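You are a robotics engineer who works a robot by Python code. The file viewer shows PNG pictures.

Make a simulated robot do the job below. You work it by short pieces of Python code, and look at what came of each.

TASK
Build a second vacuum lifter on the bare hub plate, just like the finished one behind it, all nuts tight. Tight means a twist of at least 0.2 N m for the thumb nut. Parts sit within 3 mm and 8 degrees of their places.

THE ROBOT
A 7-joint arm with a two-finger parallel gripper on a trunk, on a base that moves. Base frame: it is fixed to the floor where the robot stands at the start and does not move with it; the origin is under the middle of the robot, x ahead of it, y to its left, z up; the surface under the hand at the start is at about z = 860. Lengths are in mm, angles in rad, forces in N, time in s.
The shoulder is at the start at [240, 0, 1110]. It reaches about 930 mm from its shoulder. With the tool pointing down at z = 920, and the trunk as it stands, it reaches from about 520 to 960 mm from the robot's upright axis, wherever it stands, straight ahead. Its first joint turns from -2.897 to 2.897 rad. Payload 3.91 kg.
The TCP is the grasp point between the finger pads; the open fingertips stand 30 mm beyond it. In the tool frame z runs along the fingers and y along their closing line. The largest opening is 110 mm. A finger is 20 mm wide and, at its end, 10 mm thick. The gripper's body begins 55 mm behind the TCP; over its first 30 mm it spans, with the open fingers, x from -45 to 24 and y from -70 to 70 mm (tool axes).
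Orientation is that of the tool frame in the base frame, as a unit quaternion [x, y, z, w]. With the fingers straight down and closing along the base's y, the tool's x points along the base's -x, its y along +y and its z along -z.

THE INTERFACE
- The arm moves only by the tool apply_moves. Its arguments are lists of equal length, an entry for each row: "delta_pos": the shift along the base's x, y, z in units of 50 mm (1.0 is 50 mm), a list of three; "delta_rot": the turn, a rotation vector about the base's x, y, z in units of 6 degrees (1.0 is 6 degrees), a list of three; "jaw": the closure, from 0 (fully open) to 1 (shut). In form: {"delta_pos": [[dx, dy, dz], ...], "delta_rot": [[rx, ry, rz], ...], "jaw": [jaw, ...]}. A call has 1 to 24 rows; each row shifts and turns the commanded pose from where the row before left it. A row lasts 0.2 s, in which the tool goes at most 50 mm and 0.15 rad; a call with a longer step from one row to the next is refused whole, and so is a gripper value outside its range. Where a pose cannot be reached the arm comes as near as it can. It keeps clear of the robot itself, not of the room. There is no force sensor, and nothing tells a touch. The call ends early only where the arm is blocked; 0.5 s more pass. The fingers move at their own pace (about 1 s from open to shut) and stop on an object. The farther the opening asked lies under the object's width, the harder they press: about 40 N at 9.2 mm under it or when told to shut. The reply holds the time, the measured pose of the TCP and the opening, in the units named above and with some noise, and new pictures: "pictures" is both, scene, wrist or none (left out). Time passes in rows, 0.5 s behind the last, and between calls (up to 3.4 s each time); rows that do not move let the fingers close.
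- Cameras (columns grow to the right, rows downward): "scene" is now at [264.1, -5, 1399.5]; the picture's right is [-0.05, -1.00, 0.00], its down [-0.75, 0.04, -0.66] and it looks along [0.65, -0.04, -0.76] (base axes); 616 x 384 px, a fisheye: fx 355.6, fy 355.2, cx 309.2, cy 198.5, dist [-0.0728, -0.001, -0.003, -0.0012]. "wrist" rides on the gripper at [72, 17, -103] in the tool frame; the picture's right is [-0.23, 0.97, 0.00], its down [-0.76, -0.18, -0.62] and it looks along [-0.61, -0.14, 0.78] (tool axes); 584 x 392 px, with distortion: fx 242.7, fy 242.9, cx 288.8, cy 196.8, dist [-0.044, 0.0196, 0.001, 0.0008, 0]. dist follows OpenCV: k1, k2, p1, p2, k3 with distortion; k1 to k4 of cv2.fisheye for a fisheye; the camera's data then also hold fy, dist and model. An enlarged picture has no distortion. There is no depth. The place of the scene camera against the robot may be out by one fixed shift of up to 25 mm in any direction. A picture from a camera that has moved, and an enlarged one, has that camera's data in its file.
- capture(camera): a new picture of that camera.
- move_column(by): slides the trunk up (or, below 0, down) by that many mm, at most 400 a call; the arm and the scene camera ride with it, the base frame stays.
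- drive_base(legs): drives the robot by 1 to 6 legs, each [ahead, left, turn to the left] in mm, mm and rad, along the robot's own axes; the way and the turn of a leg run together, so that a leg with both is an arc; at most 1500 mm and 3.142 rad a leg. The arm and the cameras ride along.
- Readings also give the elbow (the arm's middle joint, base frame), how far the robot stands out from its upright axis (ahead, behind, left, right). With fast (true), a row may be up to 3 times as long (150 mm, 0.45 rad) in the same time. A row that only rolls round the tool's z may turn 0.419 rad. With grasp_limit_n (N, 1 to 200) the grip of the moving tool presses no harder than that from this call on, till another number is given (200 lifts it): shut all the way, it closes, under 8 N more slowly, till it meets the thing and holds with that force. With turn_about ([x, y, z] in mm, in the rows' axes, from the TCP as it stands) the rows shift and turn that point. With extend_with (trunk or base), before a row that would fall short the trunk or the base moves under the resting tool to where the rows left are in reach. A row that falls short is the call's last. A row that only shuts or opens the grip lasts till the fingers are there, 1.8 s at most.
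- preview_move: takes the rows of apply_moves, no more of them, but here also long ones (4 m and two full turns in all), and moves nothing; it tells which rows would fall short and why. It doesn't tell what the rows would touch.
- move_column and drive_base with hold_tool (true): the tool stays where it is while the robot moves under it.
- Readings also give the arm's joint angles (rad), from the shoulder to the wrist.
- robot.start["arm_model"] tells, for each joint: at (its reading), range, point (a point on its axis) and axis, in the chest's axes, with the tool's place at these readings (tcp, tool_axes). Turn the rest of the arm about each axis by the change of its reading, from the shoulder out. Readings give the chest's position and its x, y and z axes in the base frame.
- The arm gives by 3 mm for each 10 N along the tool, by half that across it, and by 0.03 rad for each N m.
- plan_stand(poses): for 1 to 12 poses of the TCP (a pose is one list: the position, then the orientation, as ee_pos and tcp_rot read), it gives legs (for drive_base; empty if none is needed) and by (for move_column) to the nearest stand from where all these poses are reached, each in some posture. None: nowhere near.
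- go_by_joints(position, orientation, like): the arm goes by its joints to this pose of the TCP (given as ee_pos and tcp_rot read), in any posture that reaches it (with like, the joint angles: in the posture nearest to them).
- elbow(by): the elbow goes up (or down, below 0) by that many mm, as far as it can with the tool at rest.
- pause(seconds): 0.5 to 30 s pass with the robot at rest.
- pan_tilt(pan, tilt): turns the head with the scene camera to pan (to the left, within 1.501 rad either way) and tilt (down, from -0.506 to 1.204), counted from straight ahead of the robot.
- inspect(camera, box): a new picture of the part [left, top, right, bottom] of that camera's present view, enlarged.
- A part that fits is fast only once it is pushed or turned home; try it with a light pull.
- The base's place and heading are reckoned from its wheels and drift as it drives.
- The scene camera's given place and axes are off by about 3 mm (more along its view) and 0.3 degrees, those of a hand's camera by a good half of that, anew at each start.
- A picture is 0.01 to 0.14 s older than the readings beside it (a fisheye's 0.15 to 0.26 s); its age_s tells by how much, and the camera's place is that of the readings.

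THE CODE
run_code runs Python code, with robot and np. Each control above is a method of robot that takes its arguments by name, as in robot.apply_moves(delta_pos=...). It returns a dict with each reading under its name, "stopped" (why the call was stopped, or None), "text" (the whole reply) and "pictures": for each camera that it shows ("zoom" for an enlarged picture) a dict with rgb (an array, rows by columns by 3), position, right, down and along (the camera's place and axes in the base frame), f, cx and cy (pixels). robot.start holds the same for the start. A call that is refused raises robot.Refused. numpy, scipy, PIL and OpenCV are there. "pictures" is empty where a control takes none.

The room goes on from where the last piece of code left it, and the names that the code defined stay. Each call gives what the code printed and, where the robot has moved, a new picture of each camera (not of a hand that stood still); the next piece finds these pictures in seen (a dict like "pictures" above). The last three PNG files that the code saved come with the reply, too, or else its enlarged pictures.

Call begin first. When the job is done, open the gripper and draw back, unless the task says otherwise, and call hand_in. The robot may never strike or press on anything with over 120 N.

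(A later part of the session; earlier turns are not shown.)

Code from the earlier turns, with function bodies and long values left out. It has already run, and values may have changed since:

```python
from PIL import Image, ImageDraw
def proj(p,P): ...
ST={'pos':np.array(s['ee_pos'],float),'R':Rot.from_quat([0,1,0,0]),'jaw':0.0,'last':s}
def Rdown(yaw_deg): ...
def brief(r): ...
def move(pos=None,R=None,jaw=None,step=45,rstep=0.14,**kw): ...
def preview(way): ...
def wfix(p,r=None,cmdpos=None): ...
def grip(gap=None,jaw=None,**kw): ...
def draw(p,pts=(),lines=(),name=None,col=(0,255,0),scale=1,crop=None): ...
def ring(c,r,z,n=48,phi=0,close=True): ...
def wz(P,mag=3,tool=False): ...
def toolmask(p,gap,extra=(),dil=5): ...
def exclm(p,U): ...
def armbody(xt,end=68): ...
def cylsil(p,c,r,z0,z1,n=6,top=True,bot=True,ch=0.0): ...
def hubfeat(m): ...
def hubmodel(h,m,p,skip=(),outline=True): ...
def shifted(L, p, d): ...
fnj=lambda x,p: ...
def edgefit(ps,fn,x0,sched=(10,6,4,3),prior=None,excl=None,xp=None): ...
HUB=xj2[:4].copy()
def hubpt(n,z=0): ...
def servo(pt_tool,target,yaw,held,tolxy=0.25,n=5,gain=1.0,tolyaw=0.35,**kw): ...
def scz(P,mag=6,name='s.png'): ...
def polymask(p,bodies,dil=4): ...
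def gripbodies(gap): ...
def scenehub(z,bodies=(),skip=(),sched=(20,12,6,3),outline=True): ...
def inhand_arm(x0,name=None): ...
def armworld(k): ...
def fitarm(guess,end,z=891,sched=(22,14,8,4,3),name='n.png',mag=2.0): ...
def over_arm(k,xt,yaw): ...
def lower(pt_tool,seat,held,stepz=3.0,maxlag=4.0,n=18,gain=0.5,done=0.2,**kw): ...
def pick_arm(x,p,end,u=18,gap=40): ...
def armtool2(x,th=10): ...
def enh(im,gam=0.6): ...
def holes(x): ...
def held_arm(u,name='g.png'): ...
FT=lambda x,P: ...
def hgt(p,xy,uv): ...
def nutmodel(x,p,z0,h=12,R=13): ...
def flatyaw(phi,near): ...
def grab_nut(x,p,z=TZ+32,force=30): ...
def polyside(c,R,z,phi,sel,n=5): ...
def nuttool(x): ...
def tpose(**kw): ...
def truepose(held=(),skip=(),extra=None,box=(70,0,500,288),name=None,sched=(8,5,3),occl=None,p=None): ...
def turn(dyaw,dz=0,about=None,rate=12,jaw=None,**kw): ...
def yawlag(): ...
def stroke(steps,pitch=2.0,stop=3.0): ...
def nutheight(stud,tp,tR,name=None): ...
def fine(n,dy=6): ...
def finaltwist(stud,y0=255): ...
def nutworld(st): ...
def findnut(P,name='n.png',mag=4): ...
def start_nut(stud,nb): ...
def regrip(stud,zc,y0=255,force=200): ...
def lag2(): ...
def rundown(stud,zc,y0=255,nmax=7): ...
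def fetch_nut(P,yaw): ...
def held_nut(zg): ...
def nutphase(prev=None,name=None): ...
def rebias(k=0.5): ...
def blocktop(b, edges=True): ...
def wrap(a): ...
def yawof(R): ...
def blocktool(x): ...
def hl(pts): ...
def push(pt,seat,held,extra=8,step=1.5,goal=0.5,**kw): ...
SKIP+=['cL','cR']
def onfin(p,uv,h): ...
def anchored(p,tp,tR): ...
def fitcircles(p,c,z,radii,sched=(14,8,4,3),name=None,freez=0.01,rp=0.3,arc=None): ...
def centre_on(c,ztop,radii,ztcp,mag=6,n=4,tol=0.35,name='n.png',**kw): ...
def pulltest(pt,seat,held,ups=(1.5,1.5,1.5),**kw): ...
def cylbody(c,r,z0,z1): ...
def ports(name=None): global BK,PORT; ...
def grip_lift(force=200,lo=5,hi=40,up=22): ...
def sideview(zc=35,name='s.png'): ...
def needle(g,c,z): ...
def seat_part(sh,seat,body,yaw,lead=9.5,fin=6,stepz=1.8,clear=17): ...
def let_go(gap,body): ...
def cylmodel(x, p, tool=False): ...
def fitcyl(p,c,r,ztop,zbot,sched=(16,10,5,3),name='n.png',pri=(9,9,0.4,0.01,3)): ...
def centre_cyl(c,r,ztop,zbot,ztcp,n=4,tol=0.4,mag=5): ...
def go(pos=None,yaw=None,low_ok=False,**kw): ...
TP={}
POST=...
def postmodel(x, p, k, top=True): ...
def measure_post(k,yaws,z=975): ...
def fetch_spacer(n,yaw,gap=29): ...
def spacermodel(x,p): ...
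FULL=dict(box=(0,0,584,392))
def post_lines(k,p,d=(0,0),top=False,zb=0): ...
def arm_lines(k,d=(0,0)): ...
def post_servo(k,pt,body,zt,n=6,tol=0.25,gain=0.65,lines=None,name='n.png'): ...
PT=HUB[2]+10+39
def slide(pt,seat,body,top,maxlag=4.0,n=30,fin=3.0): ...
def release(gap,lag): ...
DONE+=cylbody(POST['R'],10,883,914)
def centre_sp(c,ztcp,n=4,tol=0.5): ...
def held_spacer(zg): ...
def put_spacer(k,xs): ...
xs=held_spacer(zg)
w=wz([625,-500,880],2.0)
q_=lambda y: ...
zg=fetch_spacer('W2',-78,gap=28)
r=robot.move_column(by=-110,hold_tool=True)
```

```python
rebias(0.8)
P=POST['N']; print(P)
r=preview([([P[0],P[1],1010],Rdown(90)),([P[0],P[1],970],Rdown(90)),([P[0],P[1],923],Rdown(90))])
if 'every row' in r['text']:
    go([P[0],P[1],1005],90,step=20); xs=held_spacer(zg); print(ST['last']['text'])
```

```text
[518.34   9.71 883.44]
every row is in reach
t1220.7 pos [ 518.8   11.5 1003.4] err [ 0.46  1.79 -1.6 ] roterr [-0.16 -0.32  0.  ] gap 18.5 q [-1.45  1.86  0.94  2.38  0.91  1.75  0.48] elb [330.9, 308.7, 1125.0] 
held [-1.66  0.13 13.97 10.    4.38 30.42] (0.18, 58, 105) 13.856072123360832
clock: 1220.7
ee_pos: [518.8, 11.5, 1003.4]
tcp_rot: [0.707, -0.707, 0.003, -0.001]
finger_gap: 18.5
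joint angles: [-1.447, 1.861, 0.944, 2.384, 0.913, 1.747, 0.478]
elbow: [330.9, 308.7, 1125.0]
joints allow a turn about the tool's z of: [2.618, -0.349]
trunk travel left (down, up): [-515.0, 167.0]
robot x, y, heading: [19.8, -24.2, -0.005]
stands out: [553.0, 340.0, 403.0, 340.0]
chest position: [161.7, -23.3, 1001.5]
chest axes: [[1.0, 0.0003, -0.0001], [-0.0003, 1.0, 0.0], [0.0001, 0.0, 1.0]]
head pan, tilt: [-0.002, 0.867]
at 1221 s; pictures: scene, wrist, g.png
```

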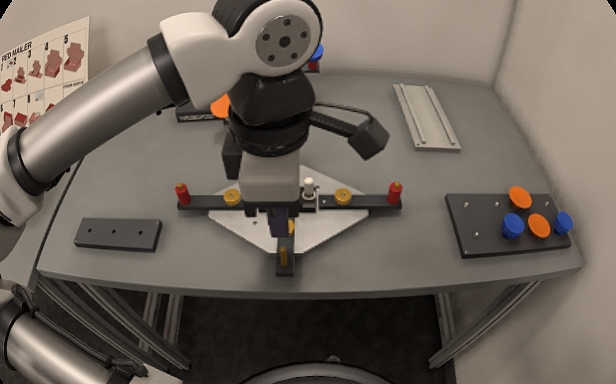

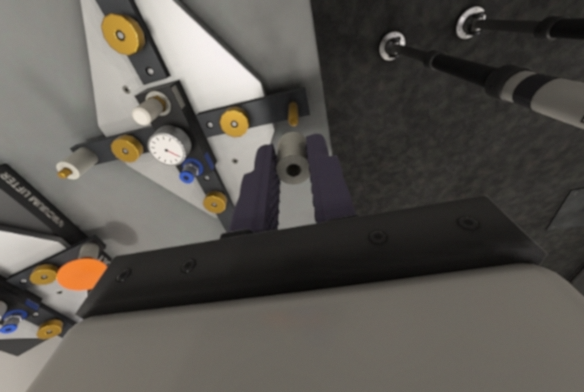

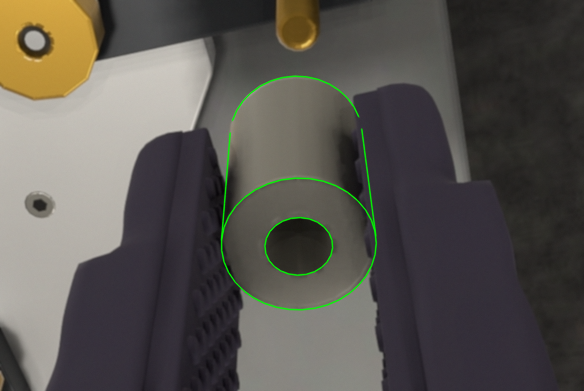

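```python
print(put_spacer('N',xs))
```

```text
t1221.7 pos [516.6   9.6 973. ] err [-1.74 -0.11 -0.01] roterr [-0.16 -0.32  0.  ] gap 18.5 q [-1.45  1.83  1.02  2.45  0.98  1.7   0.46] elb [335.3, 312.3, 1110.4] 
numpy/_core/fromnumeric.py:3860: RuntimeWarning: Mean of empty slice.
  return _methods._mean(a, axis=axis, dtype=dtype,
numpy/_core/_methods.py:144: RuntimeWarning: invalid value encountered in divide
  ret = ret.dtype.type(ret / rcount)
 e [-0.14 -0.44 -4.49] post shift [-0.26  1.02] (0.67, 53, 73) hub (0.4, 87, array([ -0. ,  -0.6, -61. , -15.7])) tilt [ 0.27 -0.18]
 e [-0.38  0.29 -1.76] post shift [-0.23  0.9 ] (0.37, 47, 73) hub (0.36, 90, array([  0.1,  -0.5, -60.6, -14.8])) tilt [ 0.3  -0.15]
 e [-0.41 -0.02 -1.27] post shift [-0.29  1.03] (0.43, 47, 73) hub (0.21, 78, array([-0. , -0.6,  0.5,  0. ])) tilt [ 0.31 -0.19]
 e [-0.4  -0.53 -0.08] post shift [-0.13  0.89] (0.58, 47, 73) hub (0.44, 88, array([-0.1, -0.4,  0.2,  0.1])) tilt [ 0.27 -0.15]
 e [-0.39  0.17 -0.07] post shift [-0.54  1.26] (0.5, 45, 73) hub (0.4, 84, array([-0.2, -1. , -0.1, -0.3])) tilt [ 0.28 -0.24]
 e [-0.4   0.58  0.29] post shift [-0.45  1.08] (0.45, 44, 73) hub (0.53, 86, array([-0.2, -0.6,  0. , -0. ])) tilt [ 0.29 -0.2 ]
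 e [ 0.41 -0.6  40.49] lag 0.0 (0.41, 87) 4
 e [-0.44 -0.64 38.47] lag -0.0 (0.32, 89) 4
 e [-0.35 -0.71 37.75] lag 1.3 (0.28, 85) 4
 e [-0.15  0.29 34.26] lag -0.2 (0.27, 85) 4
 e [ 0.05  0.21 31.96] lag -0.5 (0.34, 83) 4
 e [ 0.03  0.18 29.93] lag 1.4 (0.28, 85) 4
 e [ 0.06  0.03 25.96] lag 1.5 (0.48, 81) 4
 e [-0.05  0.31 21.55] lag 1.1 (0.36, 79) 4
 e [ 0.16  0.22 17.89] lag 1.4 (0.43, 81) 4
 e [-0.07  0.5  13.83] lag 1.3 (0.37, 78) 4
 e [-0.12  0.37  9.61] lag 1.1 (0.51, 75) 4
 e [0.12 0.44 5.7 ] lag 1.2 (0.5, 75) 4
 e [0.52 0.03 2.56] lag 2.1 (0.46, 74) 4
 e [ 0.42  0.14 -1.  ] lag 0.5 (0.42, 75) 4
 e [ 0.19  0.3  -1.19] lag 2.3 (0.46, 73) 4
 e [ 0.24  0.28 -1.34] lag 3.4 (0.39, 73) 4
t1238.6 pos [ 517.9    9.2 1006.1] err [0.92 0.15 0.9 ] roterr [-0.08 -0.24  0.  ] gap 32.5 q [-1.45  1.87  0.94  2.38  0.9   1.75  0.47] elb [330.2, 308.2, 1124.8] 
True
at 1239 s; pictures: scene, wrist, n.png, s.png
```

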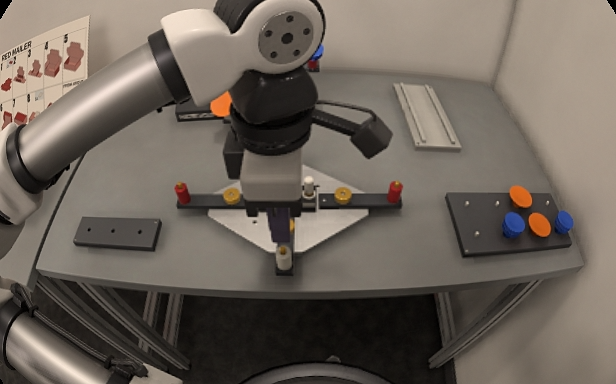

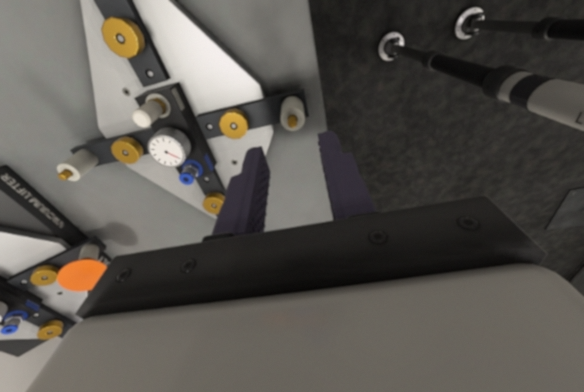

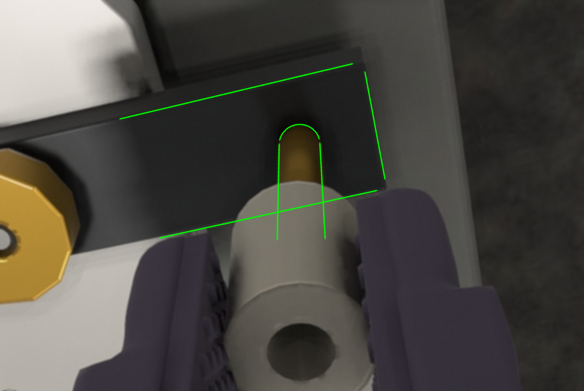

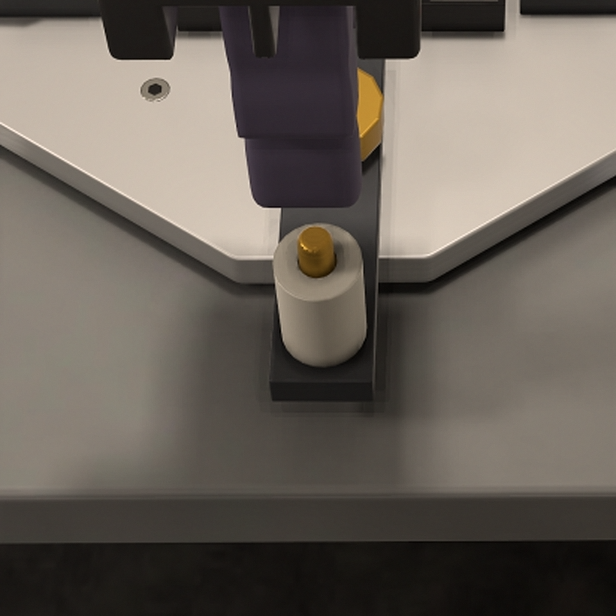

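```python
go([600,10,1030],90,step=25)
r=robot.move_column(by=110,hold_tool=True); ST['last']=r; brief(r); print(r['chest position'])
rebias(0.8)
go([590,-250,1010],0)
def cupfit(p,c,z,r,sched=(18,10,5,3),pz=3,name='n.png'):
    fn=lambda x,p:[ring(x[:2],r,x[2],60)]
    x,q=edgefit(p,fn,[c[0],c[1],z],sched=sched,excl=exclm,prior=[9,9,pz]); 
    if name: draw(p,[],fn(x,p),name)
    return x,q
c=TP['B1']; go([c[0],c[1],985],0,jaw=1-52/110); rebias(); go([c[0],c[1],950],step=15)
p=wz([c[0],c[1],900],3.5); p['mask']=toolmask(p,52,dil=2); print(cupfit(p,c,906.5,20),p['tp'])
Rv=Rdown(0)
zs=scz([563,-380,890],name=None); u=proj(zs,[563,-380,890])
```

```text
t1239.7 pos [ 598.2   11.9 1029.7] err [-1.8  1.9 -0.3] roterr [-0.16 -0.16  0.16] gap 32.5 q [-1.29  1.93  1.06  2.12  0.99  1.77  0.58] elb [382.0, 283.9, 1141.6] 
t1241.9 pos [ 597.7   12.1 1029.3] err [-2.3  2.1 -0.7] roterr [-0.08 -0.24  0.16] gap 32.5 q [-1.31  1.81  1.28  2.29  1.2   1.62  0.54] elb [387.3, 303.4, 1204.2] 
[162.0, -24.5, 1107.8]
t1244.7 pos [ 590.7 -251.2 1008.3] err [ 0.7 -1.2 -1.7] roterr [0.23 0.23 0.  ] gap 32.5 q [-0.48  1.76  1.38  2.12  1.31  1.64  1.48] elb [589.1, 111.1, 1181.0] 
t1245.8 pos [ 562.2 -349.2  983.9] err [-0.72  0.54 -1.1 ] roterr [0.34 0.23 0.11] gap 52.2 q [-0.19  1.76  1.48  1.99  1.36  1.58  1.33] elb [614.5, 4.5, 1177.9] 
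t1246.7 pos [ 561.5 -348.7  950.4] err [-1.42  1.04  0.4 ] roterr [0.11 0.23 0.11] gap 52.2 q [-0.19  1.72  1.54  2.    1.42  1.54  1.32] elb [618.2, 10.8, 1160.6] 
(array([ 562.81, -350.14,  906.48]), (0.13, 59, 61)) [ 562.64 -349.29  950.11]
at 1247 s; pictures: scene, wrist, n.png
```

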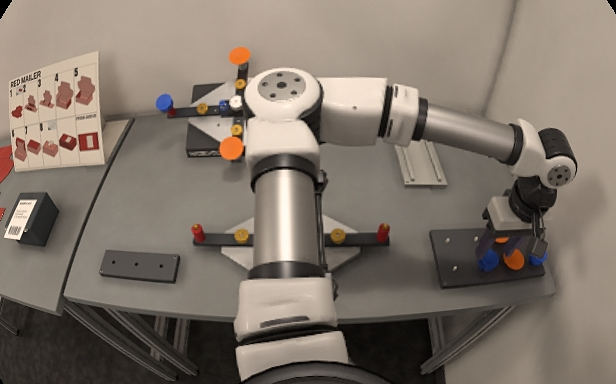

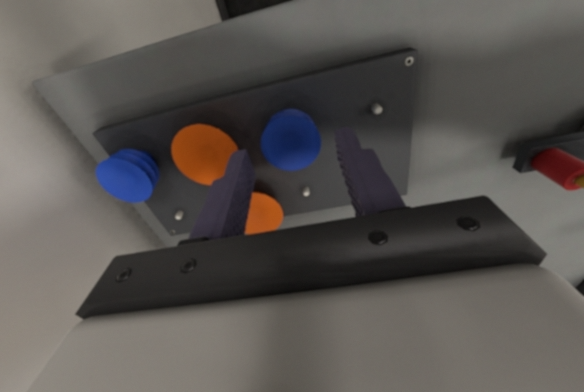

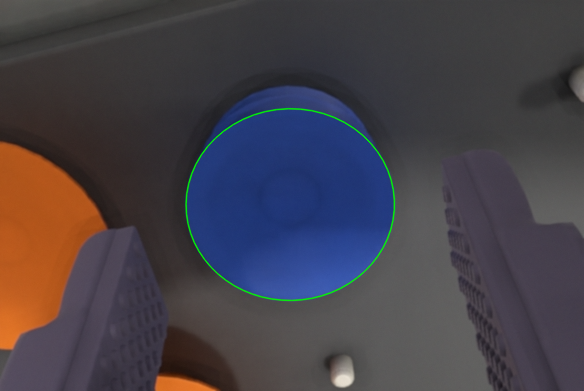

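```python
def centre_cup(c,z,r,ztcp,n=3,tol=0.5):
    for i in range(n):
        p=wz([c[0],c[1],z],3.2); p['mask']=toolmask(p,ST['last']['finger_gap'],dil=2)
        x,q=cupfit(p,c,z,r,pz=0.01); c=x[:2]
        e=np.array([c[0],c[1],ztcp])-p['tp']; print(' centre e',e,x,q)
        assert np.linalg.norm(e[:2])<5
        if (np.linalg.norm(e[:2])<tol and abs(e[2])<1.0) or i==n-1: return x,p
        move(ST['pos']+e*(0.7 if np.linalg.norm(e)<3 else 1),step=7,quiet=True)
def fetch_cup(c,z,r,yaw,depth,force):
    go([c[0],c[1],985],yaw,jaw=1-(2*r+10)/110); rebias(); go([c[0],c[1],z+45],step=15,quiet=True)
    x,p=centre_cup(c,z,r,z+37,tol=0.8)
    x,p=centre_cup(x,z,r,z+30-depth,n=4)
    rr=grip(jaw=1,grasp_limit_n=force); assert 2*r-7<rr['finger_gap']<2*r+2
    zg=wfix(robot.capture(camera='wrist')['pictures']['wrist'])['tp'][2]
    move(ST['pos']+[0,0,14],step=2.5); move(ST['pos']+[0,0,90],step=15); return zg-z
def held_cup(zt,r):
    g=wz([0,0,zt+3],3,tool=True); g['mask']=toolmask(g,ST['last']['finger_gap'],dil=1)
    x,q=cupfit(g,[0,0],zt,r,pz=1.0,name='g.png'); print('held',x,q,zt); return x
go([563,-350,985],0)
zt=fetch_cup([562.8,-350.1],906.5,20,90,20,30)
go([640,-100,1040],90); go([680,0,1040],90); rebias()
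zs,w=sideview(zc=30); xc=held_cup(zt,20)
```

```text
t1247.4 pos [ 562.6 -350.5  985.6] err [-0.4 -0.5  0.6] roterr [0.11 0.23 0.11] gap 52.2 q [-0.19  1.76  1.47  1.99  1.35  1.58  1.33] elb [615.0, 8.2, 1180.8] 
t1250.1 pos [ 562.9 -351.1  986.6] err [ 0.1 -1.   1.6] roterr [ 0.24 -0.24  0.32] gap 49.8 q [-0.19  1.89  1.56  1.98  1.27  1.46 -0.21] elb [601.4, 6.8, 1221.3] 
 centre e [-0.56 -0.85 -8.33] [ 562.41 -350.7   906.5 ] (0.19, 61, 61)
 centre e [ 0.38 -0.56  0.37] [ 562.46 -351.68  906.5 ] (0.44, 61, 61)
 centre e [  0.38  -0.56 -26.63] [ 562.46 -351.68  906.5 ] (0.42, 61, 61)
 centre e [-0.21 -0.12 -0.44] [ 562.57 -350.99  906.5 ] (0.18, 56, 61)
t1254.2 pos [ 562.1 -350.8  916.9] err [-0.52  0.71  0.36] roterr [ 0.16 -0.32  0.16] gap 38.2 q [-0.17  1.81  1.69  2.01  1.4   1.36 -0.24] elb [613.4, 2.4, 1189.8] 
t1255.7 pos [ 562.2 -351.4  928.7] err [-0.42  0.11 -1.84] roterr [ 0.16 -0.32  0.16] gap 38.2 q [-0.17  1.83  1.67  2.01  1.38  1.38 -0.24] elb [610.3, -2.1, 1196.1] 
t1257.4 pos [ 564.4 -352.2 1021.4] err [ 1.78 -0.69  0.86] roterr [ 0.16 -0.16  0.16] gap 38.2 q [-0.2   1.91  1.48  1.96  1.23  1.53 -0.2 ] elb [601.9, 7.5, 1230.9] 
t1259.2 pos [ 641.  -100.1 1038.6] err [ 1.  -0.1 -1.4] roterr [-0.08 -0.08 -0.08] gap 38.2 q [-0.92  1.81  1.32  2.13  1.23  1.65  0.31] elb [500.9, 228.1, 1205.9] 
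t1260.4 pos [ 679.9   -1.5 1041. ] err [-0.1 -1.5  1. ] roterr [-0.16 -0.16 -0.08] gap 38.2 q [-1.1   1.76  1.32  2.02  1.28  1.7   0.6 ] elb [450.0, 274.3, 1185.9] 
t1261.8 pos [ 681.8    0.8 1039.8] err [ 1.8  0.8 -0.2] roterr [-0.18  0.25  0.29] gap 38.2 q [-0.93  1.87  1.55  1.7   0.91  1.9   0.74] elb [496.6, 229.7, 1218.0] 
t1263.2 pos [ 678.4    0.8 1041.1] err [-1.6  0.8  1.1] roterr [-0.41 -0.08  0.16] gap 38.2 q [-1.14  1.91  1.41  2.03  1.19  1.56  0.65] elb [436.0, 267.3, 1235.3] 
held [-0.11  0.17 11.14] (0.13, 41, 61) 10.37244352921266
at 1263 s; pictures: scene, wrist, n.png, s.png, g.png
```

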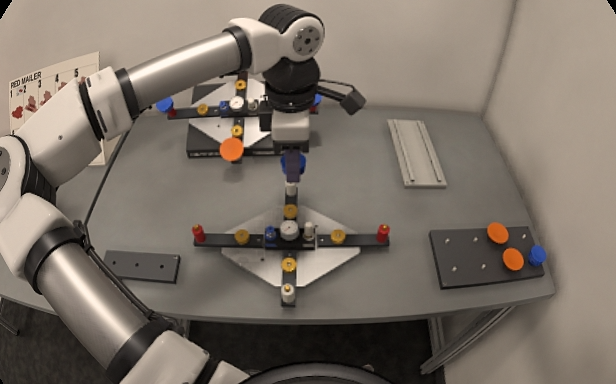

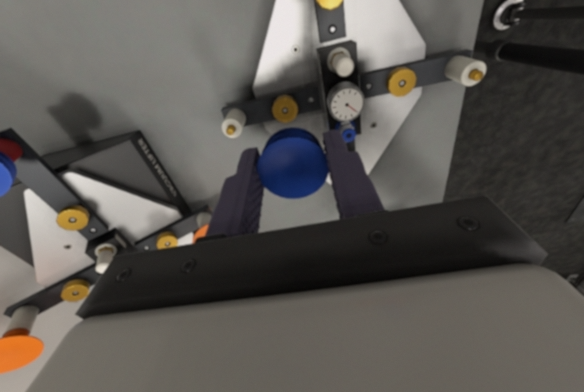

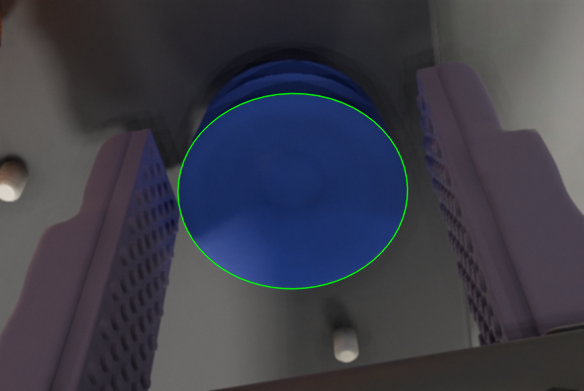

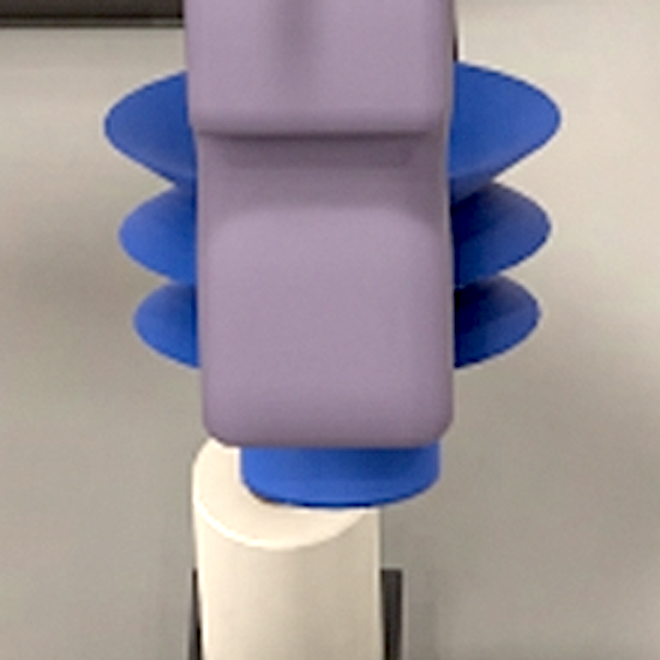

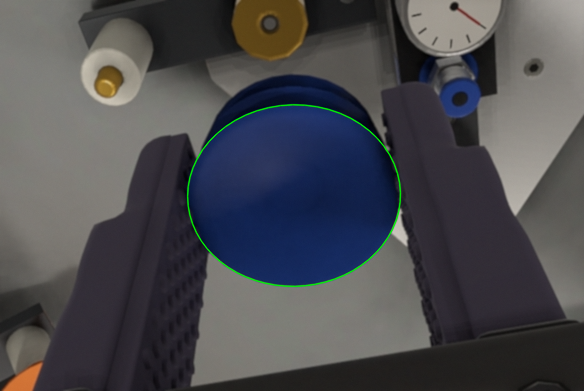

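```python
def spacer_lines(k,p,d): return cylsil(p,POST[k][:2]+np.array(d[:2]),10,HUB[2]+10.5,HUB[2]+39.5,n=24,top=False)
def put_cup(k,yaw,xc,r,h):
    cb=np.array([xc[0],xc[1],xc[2]+h]); body=cylbody(cb,r+0.3,xc[2],xc[2]+(20 if r==20 else 4))+cylbody(cb,9.5,xc[2],cb[2])
    go([POST[k][0],POST[k][1],1010],yaw); rebias(); go([POST[k][0],POST[k][1],PT+cb[2]+8],step=12)
    seat=np.r_[POST[k][:2],HUB[2]+40]
    tp,tR,p=servo(cb,np.r_[POST[k][:2],PT+2],None,body,occl=DONE,skip=SKIP,gain=0.6,n=7,tolxy=0.3,**FULL)
    g=anchored(wz(POST[k]+[0,0,25],4),tp,tR); g['mask']=toolmask(g,ST['last']['finger_gap'],body,dil=4)
    dd,q2=edgefit(g,lambda x,p:spacer_lines(k,p,x),[0,0],sched=(6,4,3),excl=exclm,prior=[2,2]); print('spacer shift',dd,q2); draw(g,[],spacer_lines(k,g,dd)+arm_lines(k),'n.png')
    e,lag=slide(cb,seat,body,9)
    return cb,body,seat,e,lag
xc=np.array([-0.2,0.17,11.0])
cb,cbody,seat,e,lag=put_cup('R',180,xc,20,32.8)
z=scz(seat)
```

```text
t1266.1 pos [ 630.1 -153.7 1008.7] err [-0.79  1.12 -1.3 ] roterr [ 0.23 -0.11 -0.11] gap 38.2 q [-0.78  1.9   1.45  2.15  1.23  1.5  -1.37] elb [526.6, 192.8, 1229.3] 
t1267.2 pos [ 630.7 -155.6  974.3] err [-0.19 -0.78  0.06] roterr [ 0.11 -0.11 -0.23] gap 38.2 q [-0.77  1.87  1.52  2.17  1.3   1.45 -1.39] elb [534.3, 189.3, 1214.7] 
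 e [ 1.14  0.68 -6.08] yaw 0.00 tilt [0.12 0.1 ] d [-0.9   0.24 -0.09 -0.01  0.12  0.65] (0.11, 71, array([ 0.3, -0.3]))
 e [ 0.15 -0.27 -2.63] yaw 0.00 tilt [0.12 0.15] d [-1.13  0.62 -0.6  -1.12 -0.37 -0.52] (0.14, 70, array([ 0.3, -0.5]))
 e [ 0.17 -0.38 -1.01] yaw 0.00 tilt [0.08 0.17] d [-0.88  0.59 -0.05  0.31 -0.12 -0.32] (0.08, 68, array([ 0. , -0.2]))
 e [ 0.21 -0.4  -0.79] yaw 0.00 tilt [0.09 0.16] d [-0.96  0.73 -0.06  0.21 -0.28 -0.1 ] (0.09, 69, array([0.4, 0. ]))
 e [ 0.22 -0.38 -0.06] yaw 0.00 tilt [0.1  0.21] d [-1.19  0.18  0.19  0.46 -0.22 -0.68] (0.09, 66, array([-0. , -0.6]))
 e [ 0.03 -0.48  0.37] yaw 0.00 tilt [0.08 0.17] d [-1.01  0.45 -0.23 -0.26  0.2   0.41] (0.17, 64, array([ 0.3, -0.4]))
 e [-0.01 -0.46  0.33] yaw 0.00 tilt [0.09 0.16] d [-1.01  0.52 -0.26 -0.47  0.06  0.83] (0.16, 65, array([ 0.3, -0.4]))
spacer shift [0.76 0.49] (0.2, 41, 73)
 e [ 0.03  0.48 10.66] lag 0.0 (0.18, 65) 2
 e [0.39 0.4  8.63] lag -0.0 (0.13, 62) 2
 e [0.78 0.08 7.94] lag 1.3 (0.12, 63) 2
 e [-0.25 -0.18  6.94] lag 2.3 (0.12, 61) 2
 e [-0.3   0.06  2.91] lag 0.3 (0.11, 54) 2
 e [-0.56 -0.23  1.94] lag 1.3 (0.13, 52) 2
 e [-0.43  0.14 -0.69] lag 0.7 (0.14, 52) 2
 e [-0.44  0.33 -0.98] lag 2.4 (0.19, 51) 2
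 e [-0.41  0.38 -1.15] lag 3.4 (0.16, 51) 2
at 1275 s; pictures: scene, wrist, n.png, s.png
```

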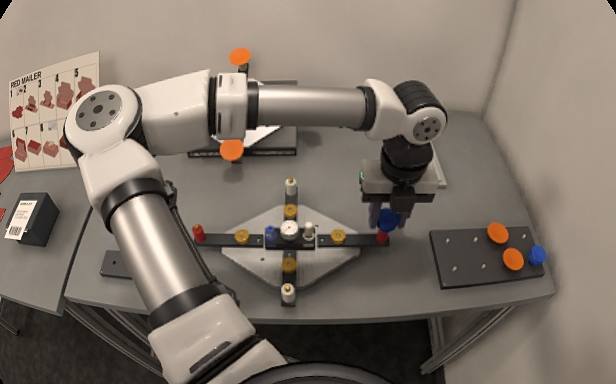

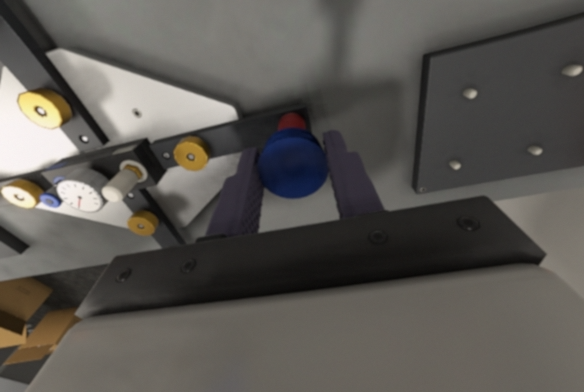

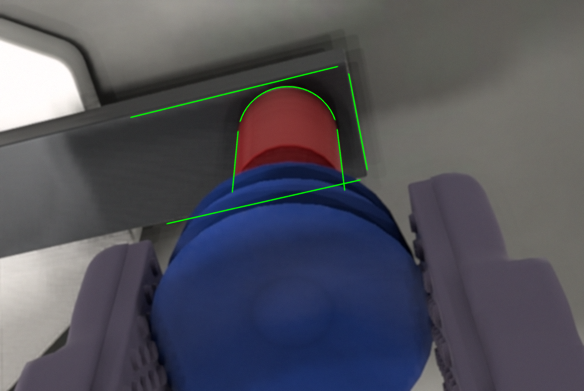

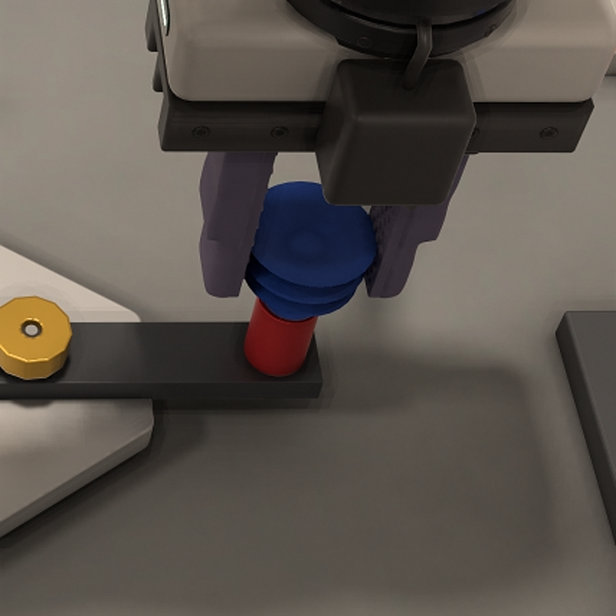

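```python
KW=dict(occl=DONE,skip=SKIP,**FULL)
e=push(cb,seat,cbody,extra=3,goal=-9,**KW)
print('latched?',pulltest(cb,seat,cbody,**KW))
e,lag=slide(cb,seat,cbody,9)
release(52,lag); DONE+=cylbody(POST['R'],20,920,947)
z=scz(seat)
go([620,-250,1020],60)
zt=fetch_cup(TP['O1'],896.3,25,0,9,25)
go([640,-100,1040],60); go([680,0,1040],90); rebias()
zs,w=sideview(zc=30,name='a.png'); xc=held_cup(zt,25)
```

```text
e [-0.41  0.4  -1.17] cmd-true -3.1 read [-1.28  0.68  3.97] (0.18, 51)
 e [-0.36  0.41 -1.37] cmd-true -4.4 read [-1.28  0.68  5.47] (0.15, 50)
 e [-0.25  0.47 -1.63] cmd-true -5.7 read [-1.28  0.58  6.97] (0.16, 50)
 pull e [-0.25  0.23 -0.6 ] cmd-true 0.5
 pull e [-0.28  0.12 -0.28] cmd-true 1.7
latched? False
 e [-0.3   0.14 -0.28] lag 0.0 (0.13, 50) 2
 e [-0.34  0.21 -0.52] lag 1.8 (0.14, 52) 2
 e [-0.3   0.28 -0.73] lag 3.5 (0.15, 50) 2
t1281.4 pos [ 632.  -155.6 1038.3] err [-0.47  0.38  1.13] roterr [ 0.23 -0.11 -0.11] gap 52.1 q [-0.78  1.93  1.39  2.11  1.18  1.54 -1.36] elb [525.7, 191.4, 1242.1] 
t1284.9 pos [ 619.7 -251.5 1019.6] err [-0.3 -1.5 -0.4] roterr [ 0.16 -0.04  0.  ] gap 52.1 q [-0.46  1.71  1.35  2.03  1.34  1.71  0.5 ] elb [595.6, 105.7, 1168.2] 
t1287.0 pos [ 626.2 -396.7  984. ] err [ 0.69  0.13 -1.  ] roterr [ 0.11 -0.    0.11] gap 60.1 q [-0.06  1.66  1.44  1.7   1.47  1.69  1.49] elb [624.6, -38.0, 1143.2] 
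 centre e [ 0.63  0.44 -7.77] [ 625.39 -397.35  896.3 ] (0.23, 61, 61)
 centre e [-0.2   0.12 -0.47] [ 626.   -397.01  896.3 ] (0.68, 61, 61)
 centre e [ -0.24   0.11 -16.47] [ 625.96 -397.02  896.3 ] (0.64, 61, 61)
 centre e [-0.5  -0.29  0.89] [ 626.   -397.54  896.3 ] (0.33, 61, 61)
 centre e [-0.11 -0.39 -0.52] [ 625.97 -397.58  896.3 ] (0.84, 61, 61)
t1291.3 pos [ 626.2 -397.3  918.5] err [ 0.65 -0.82  0.82] roterr [ 0.   -0.    0.34] gap 48.4 q [-0.07  1.56  1.53  1.73  1.58  1.61  1.48] elb [623.2, -35.5, 1103.7] 
t1292.8 pos [ 625.7 -396.4  932. ] err [0.15 0.08 0.32] roterr [ 0.   -0.    0.34] gap 48.4 q [-0.06  1.58  1.51  1.72  1.56  1.63  1.48] elb [621.3, -35.2, 1114.3] 
t1294.5 pos [ 624.3 -396.6 1020.7] err [-1.25 -0.12 -0.98] roterr [ 0.   -0.11  0.34] gap 48.4 q [-0.05  1.7   1.39  1.68  1.43  1.73  1.48] elb [618.5, -40.6, 1159.6] 
t1296.6 pos [ 639.8 -102.5 1042.8] err [-0.2 -2.5  2.8] roterr [-0.37  0.18  0.  ] gap 48.4 q [-0.89  1.74  1.28  2.13  1.26  1.72  0.81] elb [508.6, 229.6, 1181.4] 
t1297.9 pos [ 680.6   -0.9 1039.5] err [ 0.6 -0.9 -0.5] roterr [ 0.08 -0.24  0.  ] gap 48.4 q [-1.09  1.75  1.32  2.03  1.3   1.71  0.59] elb [454.5, 273.0, 1184.8] 
t1299.4 pos [ 679.4   -1.  1039.7] err [-0.6 -1.  -0.3] roterr [-0.06 -0.26  0.1 ] gap 48.4 q [-0.93  1.85  1.52  1.71  0.93  1.91  0.72] elb [495.2, 231.7, 1210.7] 
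t1300.8 pos [ 679.6   -1.1 1039.5] err [-0.4 -1.1 -0.5] roterr [-0.   -0.   -0.08] gap 48.4 q [-1.13  1.88  1.39  2.03  1.22  1.59  0.64] elb [438.4, 266.7, 1227.7] 
held [ 0.    0.24 21.49] (0.24, 45, 61) 21.588902926367382
at 1301 s; pictures: scene, wrist, n.png, a.png, g.png
```

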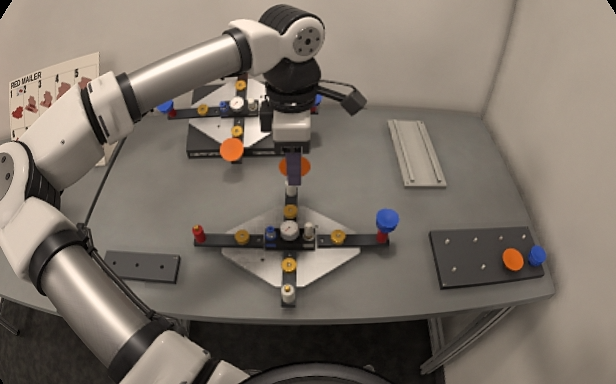

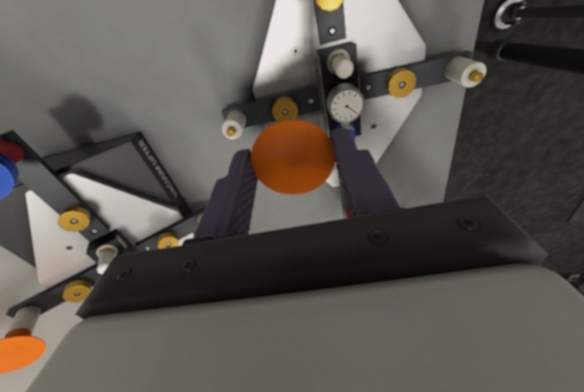

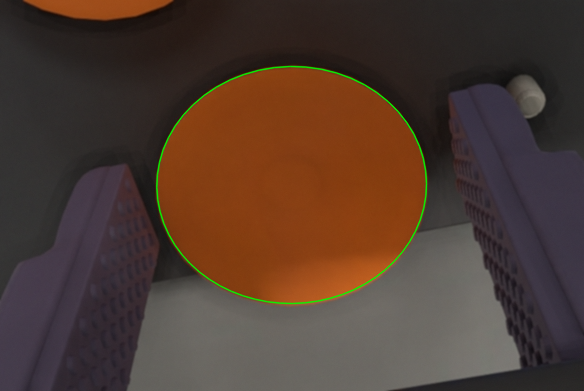

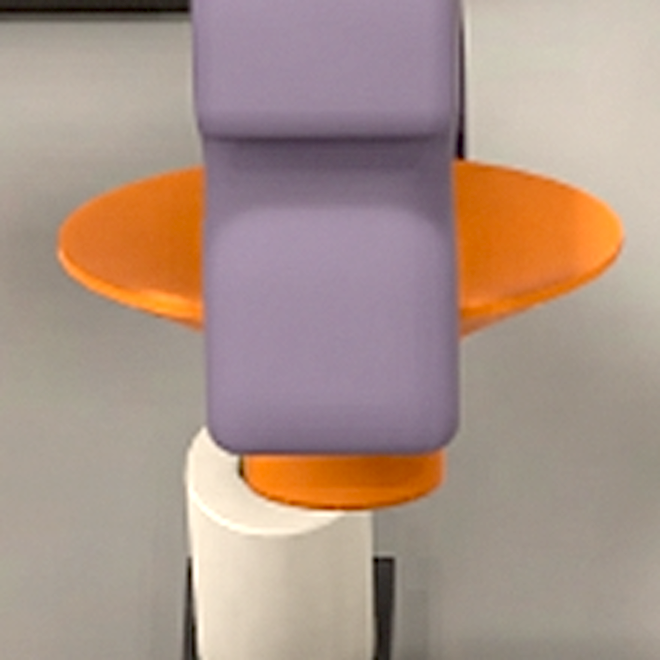

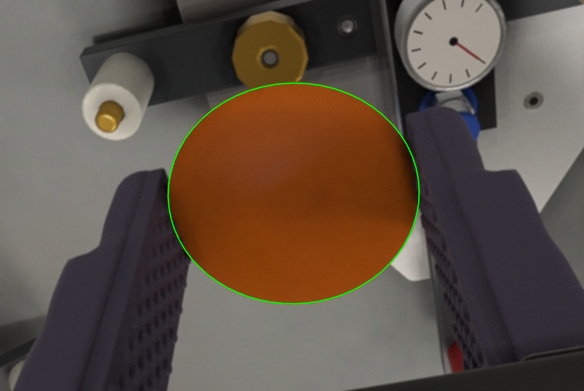

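```python
xc=np.array([-0.2,0.24,21.5])
cb,cbody,seat,e,lag=put_cup('F',90,xc,25,22.6)
print(held_cup(21.5,25))
if e[2]<1.5:
    e=push(cb,seat,cbody,extra=3,goal=-9,**KW); print(held_cup(21.5,25))
z=scz(seat)
```

```text
t1301.7 pos [ 741.1    9.2 1009.5] err [-2.17 -1.47 -0.5 ] roterr [ 0.08  0.08 -0.  ] gap 48.4 q [-1.02  1.83  1.5   1.84  1.3   1.57  0.74] elb [472.6, 252.4, 1207.3] 
t1302.6 pos [742.8  11.  975.5] err [-0.47  0.33  0.96] roterr [-0.08  0.08  0.  ] gap 48.4 q [-1.01  1.79  1.55  1.86  1.35  1.52  0.73] elb [479.1, 255.2, 1189.0] 
 e [ 0.95 -0.35 -7.1 ] yaw 0.00 tilt [-0.16  0.03] d [-0.47  0.03  0.53  1.75  1.35  4.12] (0.14, 47, array([-0.2,  0. ]))
 e [ 0.03 -0.17 -2.48] yaw 0.00 tilt [-0.17  0.06] d [ 0.37 -0.23  0.22  1.17  0.83  3.01] (0.14, 48, array([-0.2, -0.2]))
 e [ 0.63 -0.46 -0.84] yaw 0.00 tilt [-0.1   0.03] d [-0.24 -0.09  0.41  1.61  1.07  3.74] (0.15, 48, array([-0.1, -0.2]))
 e [-0.17 -0.42 -0.53] yaw 0.00 tilt [-0.13  0.04] d [-0.16  0.37  0.07  1.43  0.39  3.63] (0.16, 48, array([-0.3, -0. ]))
 e [-0.41 -0.48  0.37] yaw 0.00 tilt [-0.14  0.03] d [0.47 0.34 0.56 1.57 1.16 3.27] (0.12, 48, array([-0.1, -0. ]))
 e [-0.42  0.44 -0.19] yaw 0.00 tilt [-0.09  0.01] d [0.15 0.33 0.1  1.51 0.66 3.16] (0.14, 48, array([-0.2, -0.1]))
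 e [-0.47 -0.05 -0.37] yaw 0.00 tilt [-0.11  0.03] d [0.16 0.34 0.36 1.6  1.11 3.23] (0.14, 48, array([-0.1, -0.1]))
spacer shift [-0.03  0.09] (0.17, 25, 73)
 e [ 0.47  0.05 11.37] lag 0.0 (0.14, 48) 2
 e [-0.08  0.39  8.75] lag -0.6 (0.11, 48) 2
 e [0.19 0.26 7.08] lag -0.3 (0.13, 47) 2
 e [-0.08  0.17  5.83] lag 0.5 (0.2, 46) 2
 e [-0.25  0.39  3.57] lag 0.2 (0.09, 46) 2
 e [-0.08  0.12  1.28] lag -0.1 (0.14, 44) 2
 e [0.02 0.13 0.19] lag 0.8 (0.17, 45) 2
 e [0.19 0.36 0.22] lag 2.8 (0.1, 45) 2
 e [ 0.14  0.35 -0.18] lag 3.6 (0.11, 45) 2
held [ 0.22  0.31 21.22] (0.2, 45, 61) 21.5
[ 0.22  0.31 21.22]
 e [ 0.15  0.34 -0.18] cmd-true -4.5 read [-0.41  0.56  6.42] (0.1, 45)
 e [ 0.14  0.36 -0.39] cmd-true -5.8 read [-0.41  0.46  7.92] (0.12, 44)
 e [ 0.11  0.37 -0.6 ] cmd-true -7.1 read [-0.41  0.46  9.42] (0.13, 43)
held [ 0.21  0.31 21.24] (0.18, 45, 61) 21.5
[ 0.21  0.31 21.24]
at 1311 s; pictures: scene, wrist, n.png, g.png, s.png
```

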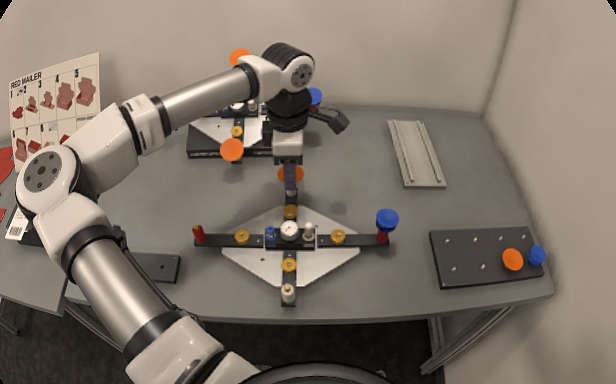

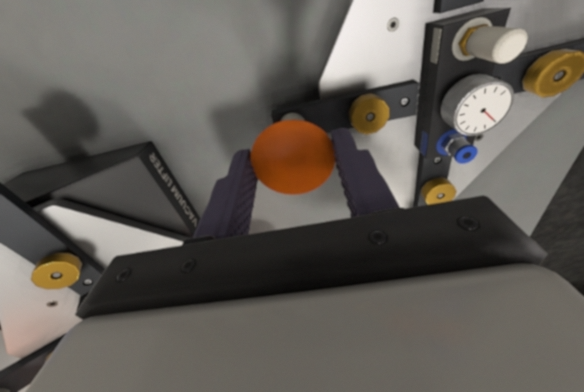

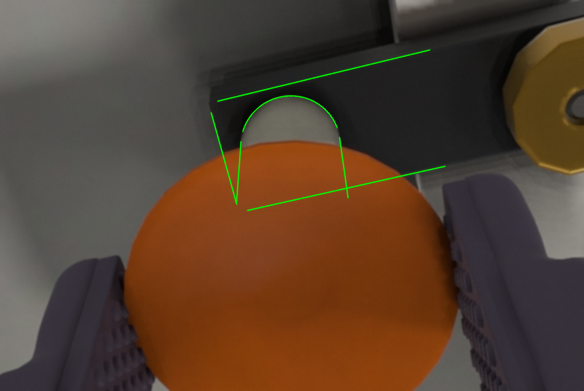

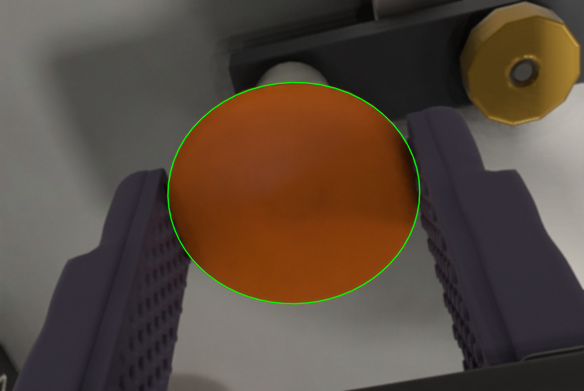

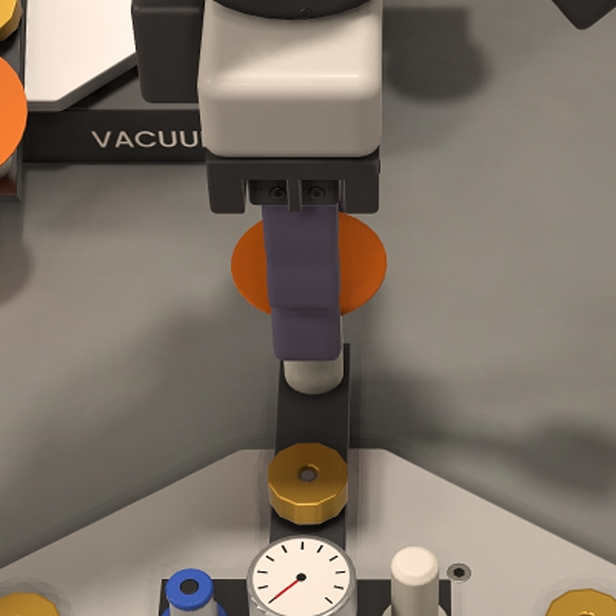

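```python
move(ST['pos']+[0,0,7],step=3,quiet=True,tol=20)
for i in range(3):
    move(ST['pos']+[0,0,1.5],step=2,quiet=True,tol=20)
    tp,tR,d,q,p=truepose(cbody,**KW); print(' pull e',tp+tR.apply(cb)-seat,'cmd-true %.1f'%(ST['pos'][2]-tp[2]))
e,lag=slide(cb,seat,cbody,9,fin=4.0,maxlag=7)
release(62,lag); DONE+=cylbody(POST['F'],25,925,937)
z=scz(seat)
go([640,-250,1030],10); go([575,-390,1010],-30); go([565,-420,1000],-82)
zt=fetch_cup([563,-477.5],906.5,20,-82,20,30); print(ST['last']['stands out'])
go([580,-380,1030],-82); go([610,-300,1040],10); go([640,-100,1040],90); go([680,0,1040],90); rebias()
zs,w=sideview(zc=30,name='a.png'); xc=held_cup(zt,20)
```

```text
pull e [0.32 0.17 0.38] cmd-true 0.5
 pull e [0.39 0.14 0.71] cmd-true 1.6
 pull e [-0.2  -0.04  3.37] cmd-true 0.5
 e [-0.21 -0.03  3.37] lag 0.0 (0.12, 45) 2
 e [-0.12 -0.2   3.29] lag 1.9 (0.15, 45) 2
 e [ 0.1  -0.34 -0.11] lag 0.5 (0.15, 45) 2
 e [ 0.02 -0.27  0.07] lag 2.7 (0.17, 44) 2
 e [-0.01 -0.2  -0.38] lag 3.4 (0.13, 44) 2
 e [-0.18  0.07 -0.38] lag 4.7 (0.11, 43) 2
t1320.0 pos [ 743.5   10.2 1038.5] err [-0.08  0.65  1.87] roterr [-0.08 -0.08 -0.16] gap 62.4 q [-1.02  1.86  1.46  1.81  1.26  1.6   0.75] elb [472.8, 250.8, 1220.9] 
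t1322.5 pos [ 639.9 -248.8 1031.6] err [-0.1  1.2  1.6] roterr [-0.23 -0.02  0.1 ] gap 62.4 q [-0.48  1.81  1.4   1.97  1.28  1.63  1.46] elb [584.7, 107.4, 1201.4] 
t1324.2 pos [ 573.9 -387.3 1008.9] err [-1.1  2.7 -1.1] roterr [ 0.23  0.41 -0.02] gap 62.4 q [-0.08  1.77  1.46  1.84  1.34  1.63  1.89] elb [614.1, -29.8, 1187.3] 
t1326.1 pos [ 566.5 -419.6 1001. ] err [1.5 0.4 1. ] roterr [ 0.15  0.17 -0.13] gap 62.4 q [0.01 1.71 1.44 1.78 1.41 1.67 2.77] elb [614.9, -62.0, 1165.8] 
t1327.1 pos [ 563.3 -477.3  985.6] err [0.3 0.2 0.6] roterr [ 0.39  0.27 -0.13] gap 50.3 q [0.18 1.7  1.49 1.6  1.44 1.65 2.79] elb [606.9, -119.1, 1160.1] 
 centre e [ 0.35 -0.33 -6.7 ] [ 563.34 -478.04  906.5 ] (0.28, 61, 61)
 centre e [ 0.44 -0.17 -0.8 ] [ 563.68 -477.61  906.5 ] (0.31, 61, 61)
 centre e [  0.45  -0.15 -27.8 ] [ 563.7 -477.6  906.5] (0.31, 61, 61)
 centre e [-0.47 -0.1  -0.51] [ 563.63 -477.98  906.5 ] (0.47, 56, 61)
t1331.0 pos [ 563.9 -478.1  917.1] err [ 0.09 -0.12  0.1 ] roterr [ 0.3   0.35 -0.13] gap 37.9 q [0.17 1.61 1.58 1.62 1.52 1.56 2.78] elb [611.8, -122.5, 1126.7] 
t1332.5 pos [ 563.1 -477.9  931.9] err [-0.71  0.08  0.9 ] roterr [ 0.39  0.27 -0.13] gap 37.9 q [0.17 1.63 1.56 1.62 1.5  1.58 2.78] elb [609.5, -119.7, 1132.0] 
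t1334.1 pos [ 562.7 -477.5 1021.7] err [-1.11  0.48  0.7 ] roterr [ 0.14  0.33 -0.13] gap 37.9 q [0.18 1.75 1.45 1.58 1.39 1.69 2.8 ] elb [601.7, -121.3, 1178.5] 
[644.0, 340.0, 340.0, 501.0]
t1335.7 pos [ 577.3 -378.7 1029.1] err [-2.7  1.3 -0.9] roterr [ 0.24  0.1  -0.05] gap 37.9 q [-0.09  1.74  1.38  1.84  1.35  1.71  2.8 ] elb [614.6, -25.8, 1181.3] 
t1338.7 pos [ 609.5 -299.  1039.3] err [-0.5  1.  -0.7] roterr [-0.25  0.21 -0.02] gap 37.9 q [-0.35  1.87  1.42  1.94  1.23  1.59  1.35] elb [594.4, 59.8, 1222.9] 
t1341.1 pos [ 640.4 -100.  1039.2] err [ 0.4  0.  -0.8] roterr [ 0.08 -0.24  0.32] gap 37.9 q [-0.94  1.92  1.36  2.14  1.18  1.55  0.34] elb [485.6, 227.1, 1236.3] 
t1342.3 pos [ 678.5    1.1 1037.2] err [-1.5  1.1 -2.8] roterr [ 0.08 -0.08  0.  ] gap 37.9 q [-1.13  1.85  1.38  2.04  1.23  1.61  0.63] elb [441.4, 274.4, 1215.4] 
t1343.8 pos [ 681.1   -0.  1040.1] err [ 1.1 -0.   0.1] roterr [-0.04  0.07  0.18] gap 37.9 q [-0.92  1.87  1.55  1.7   0.91  1.89  0.74] elb [501.4, 228.5, 1218.7] 
t1345.2 pos [ 679.4   -0.3 1040.9] err [-0.6 -0.3  0.9] roterr [-0.41 -0.08  0.  ] gap 37.9 q [-1.14  1.92  1.41  2.03  1.19  1.55  0.65] elb [432.2, 267.8, 1236.5] 
held [-0.41  0.22 10.67] (0.16, 42, 61) 10.59635395836915
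at 1345 s; pictures: scene, wrist, n.png, a.png, g.png
```

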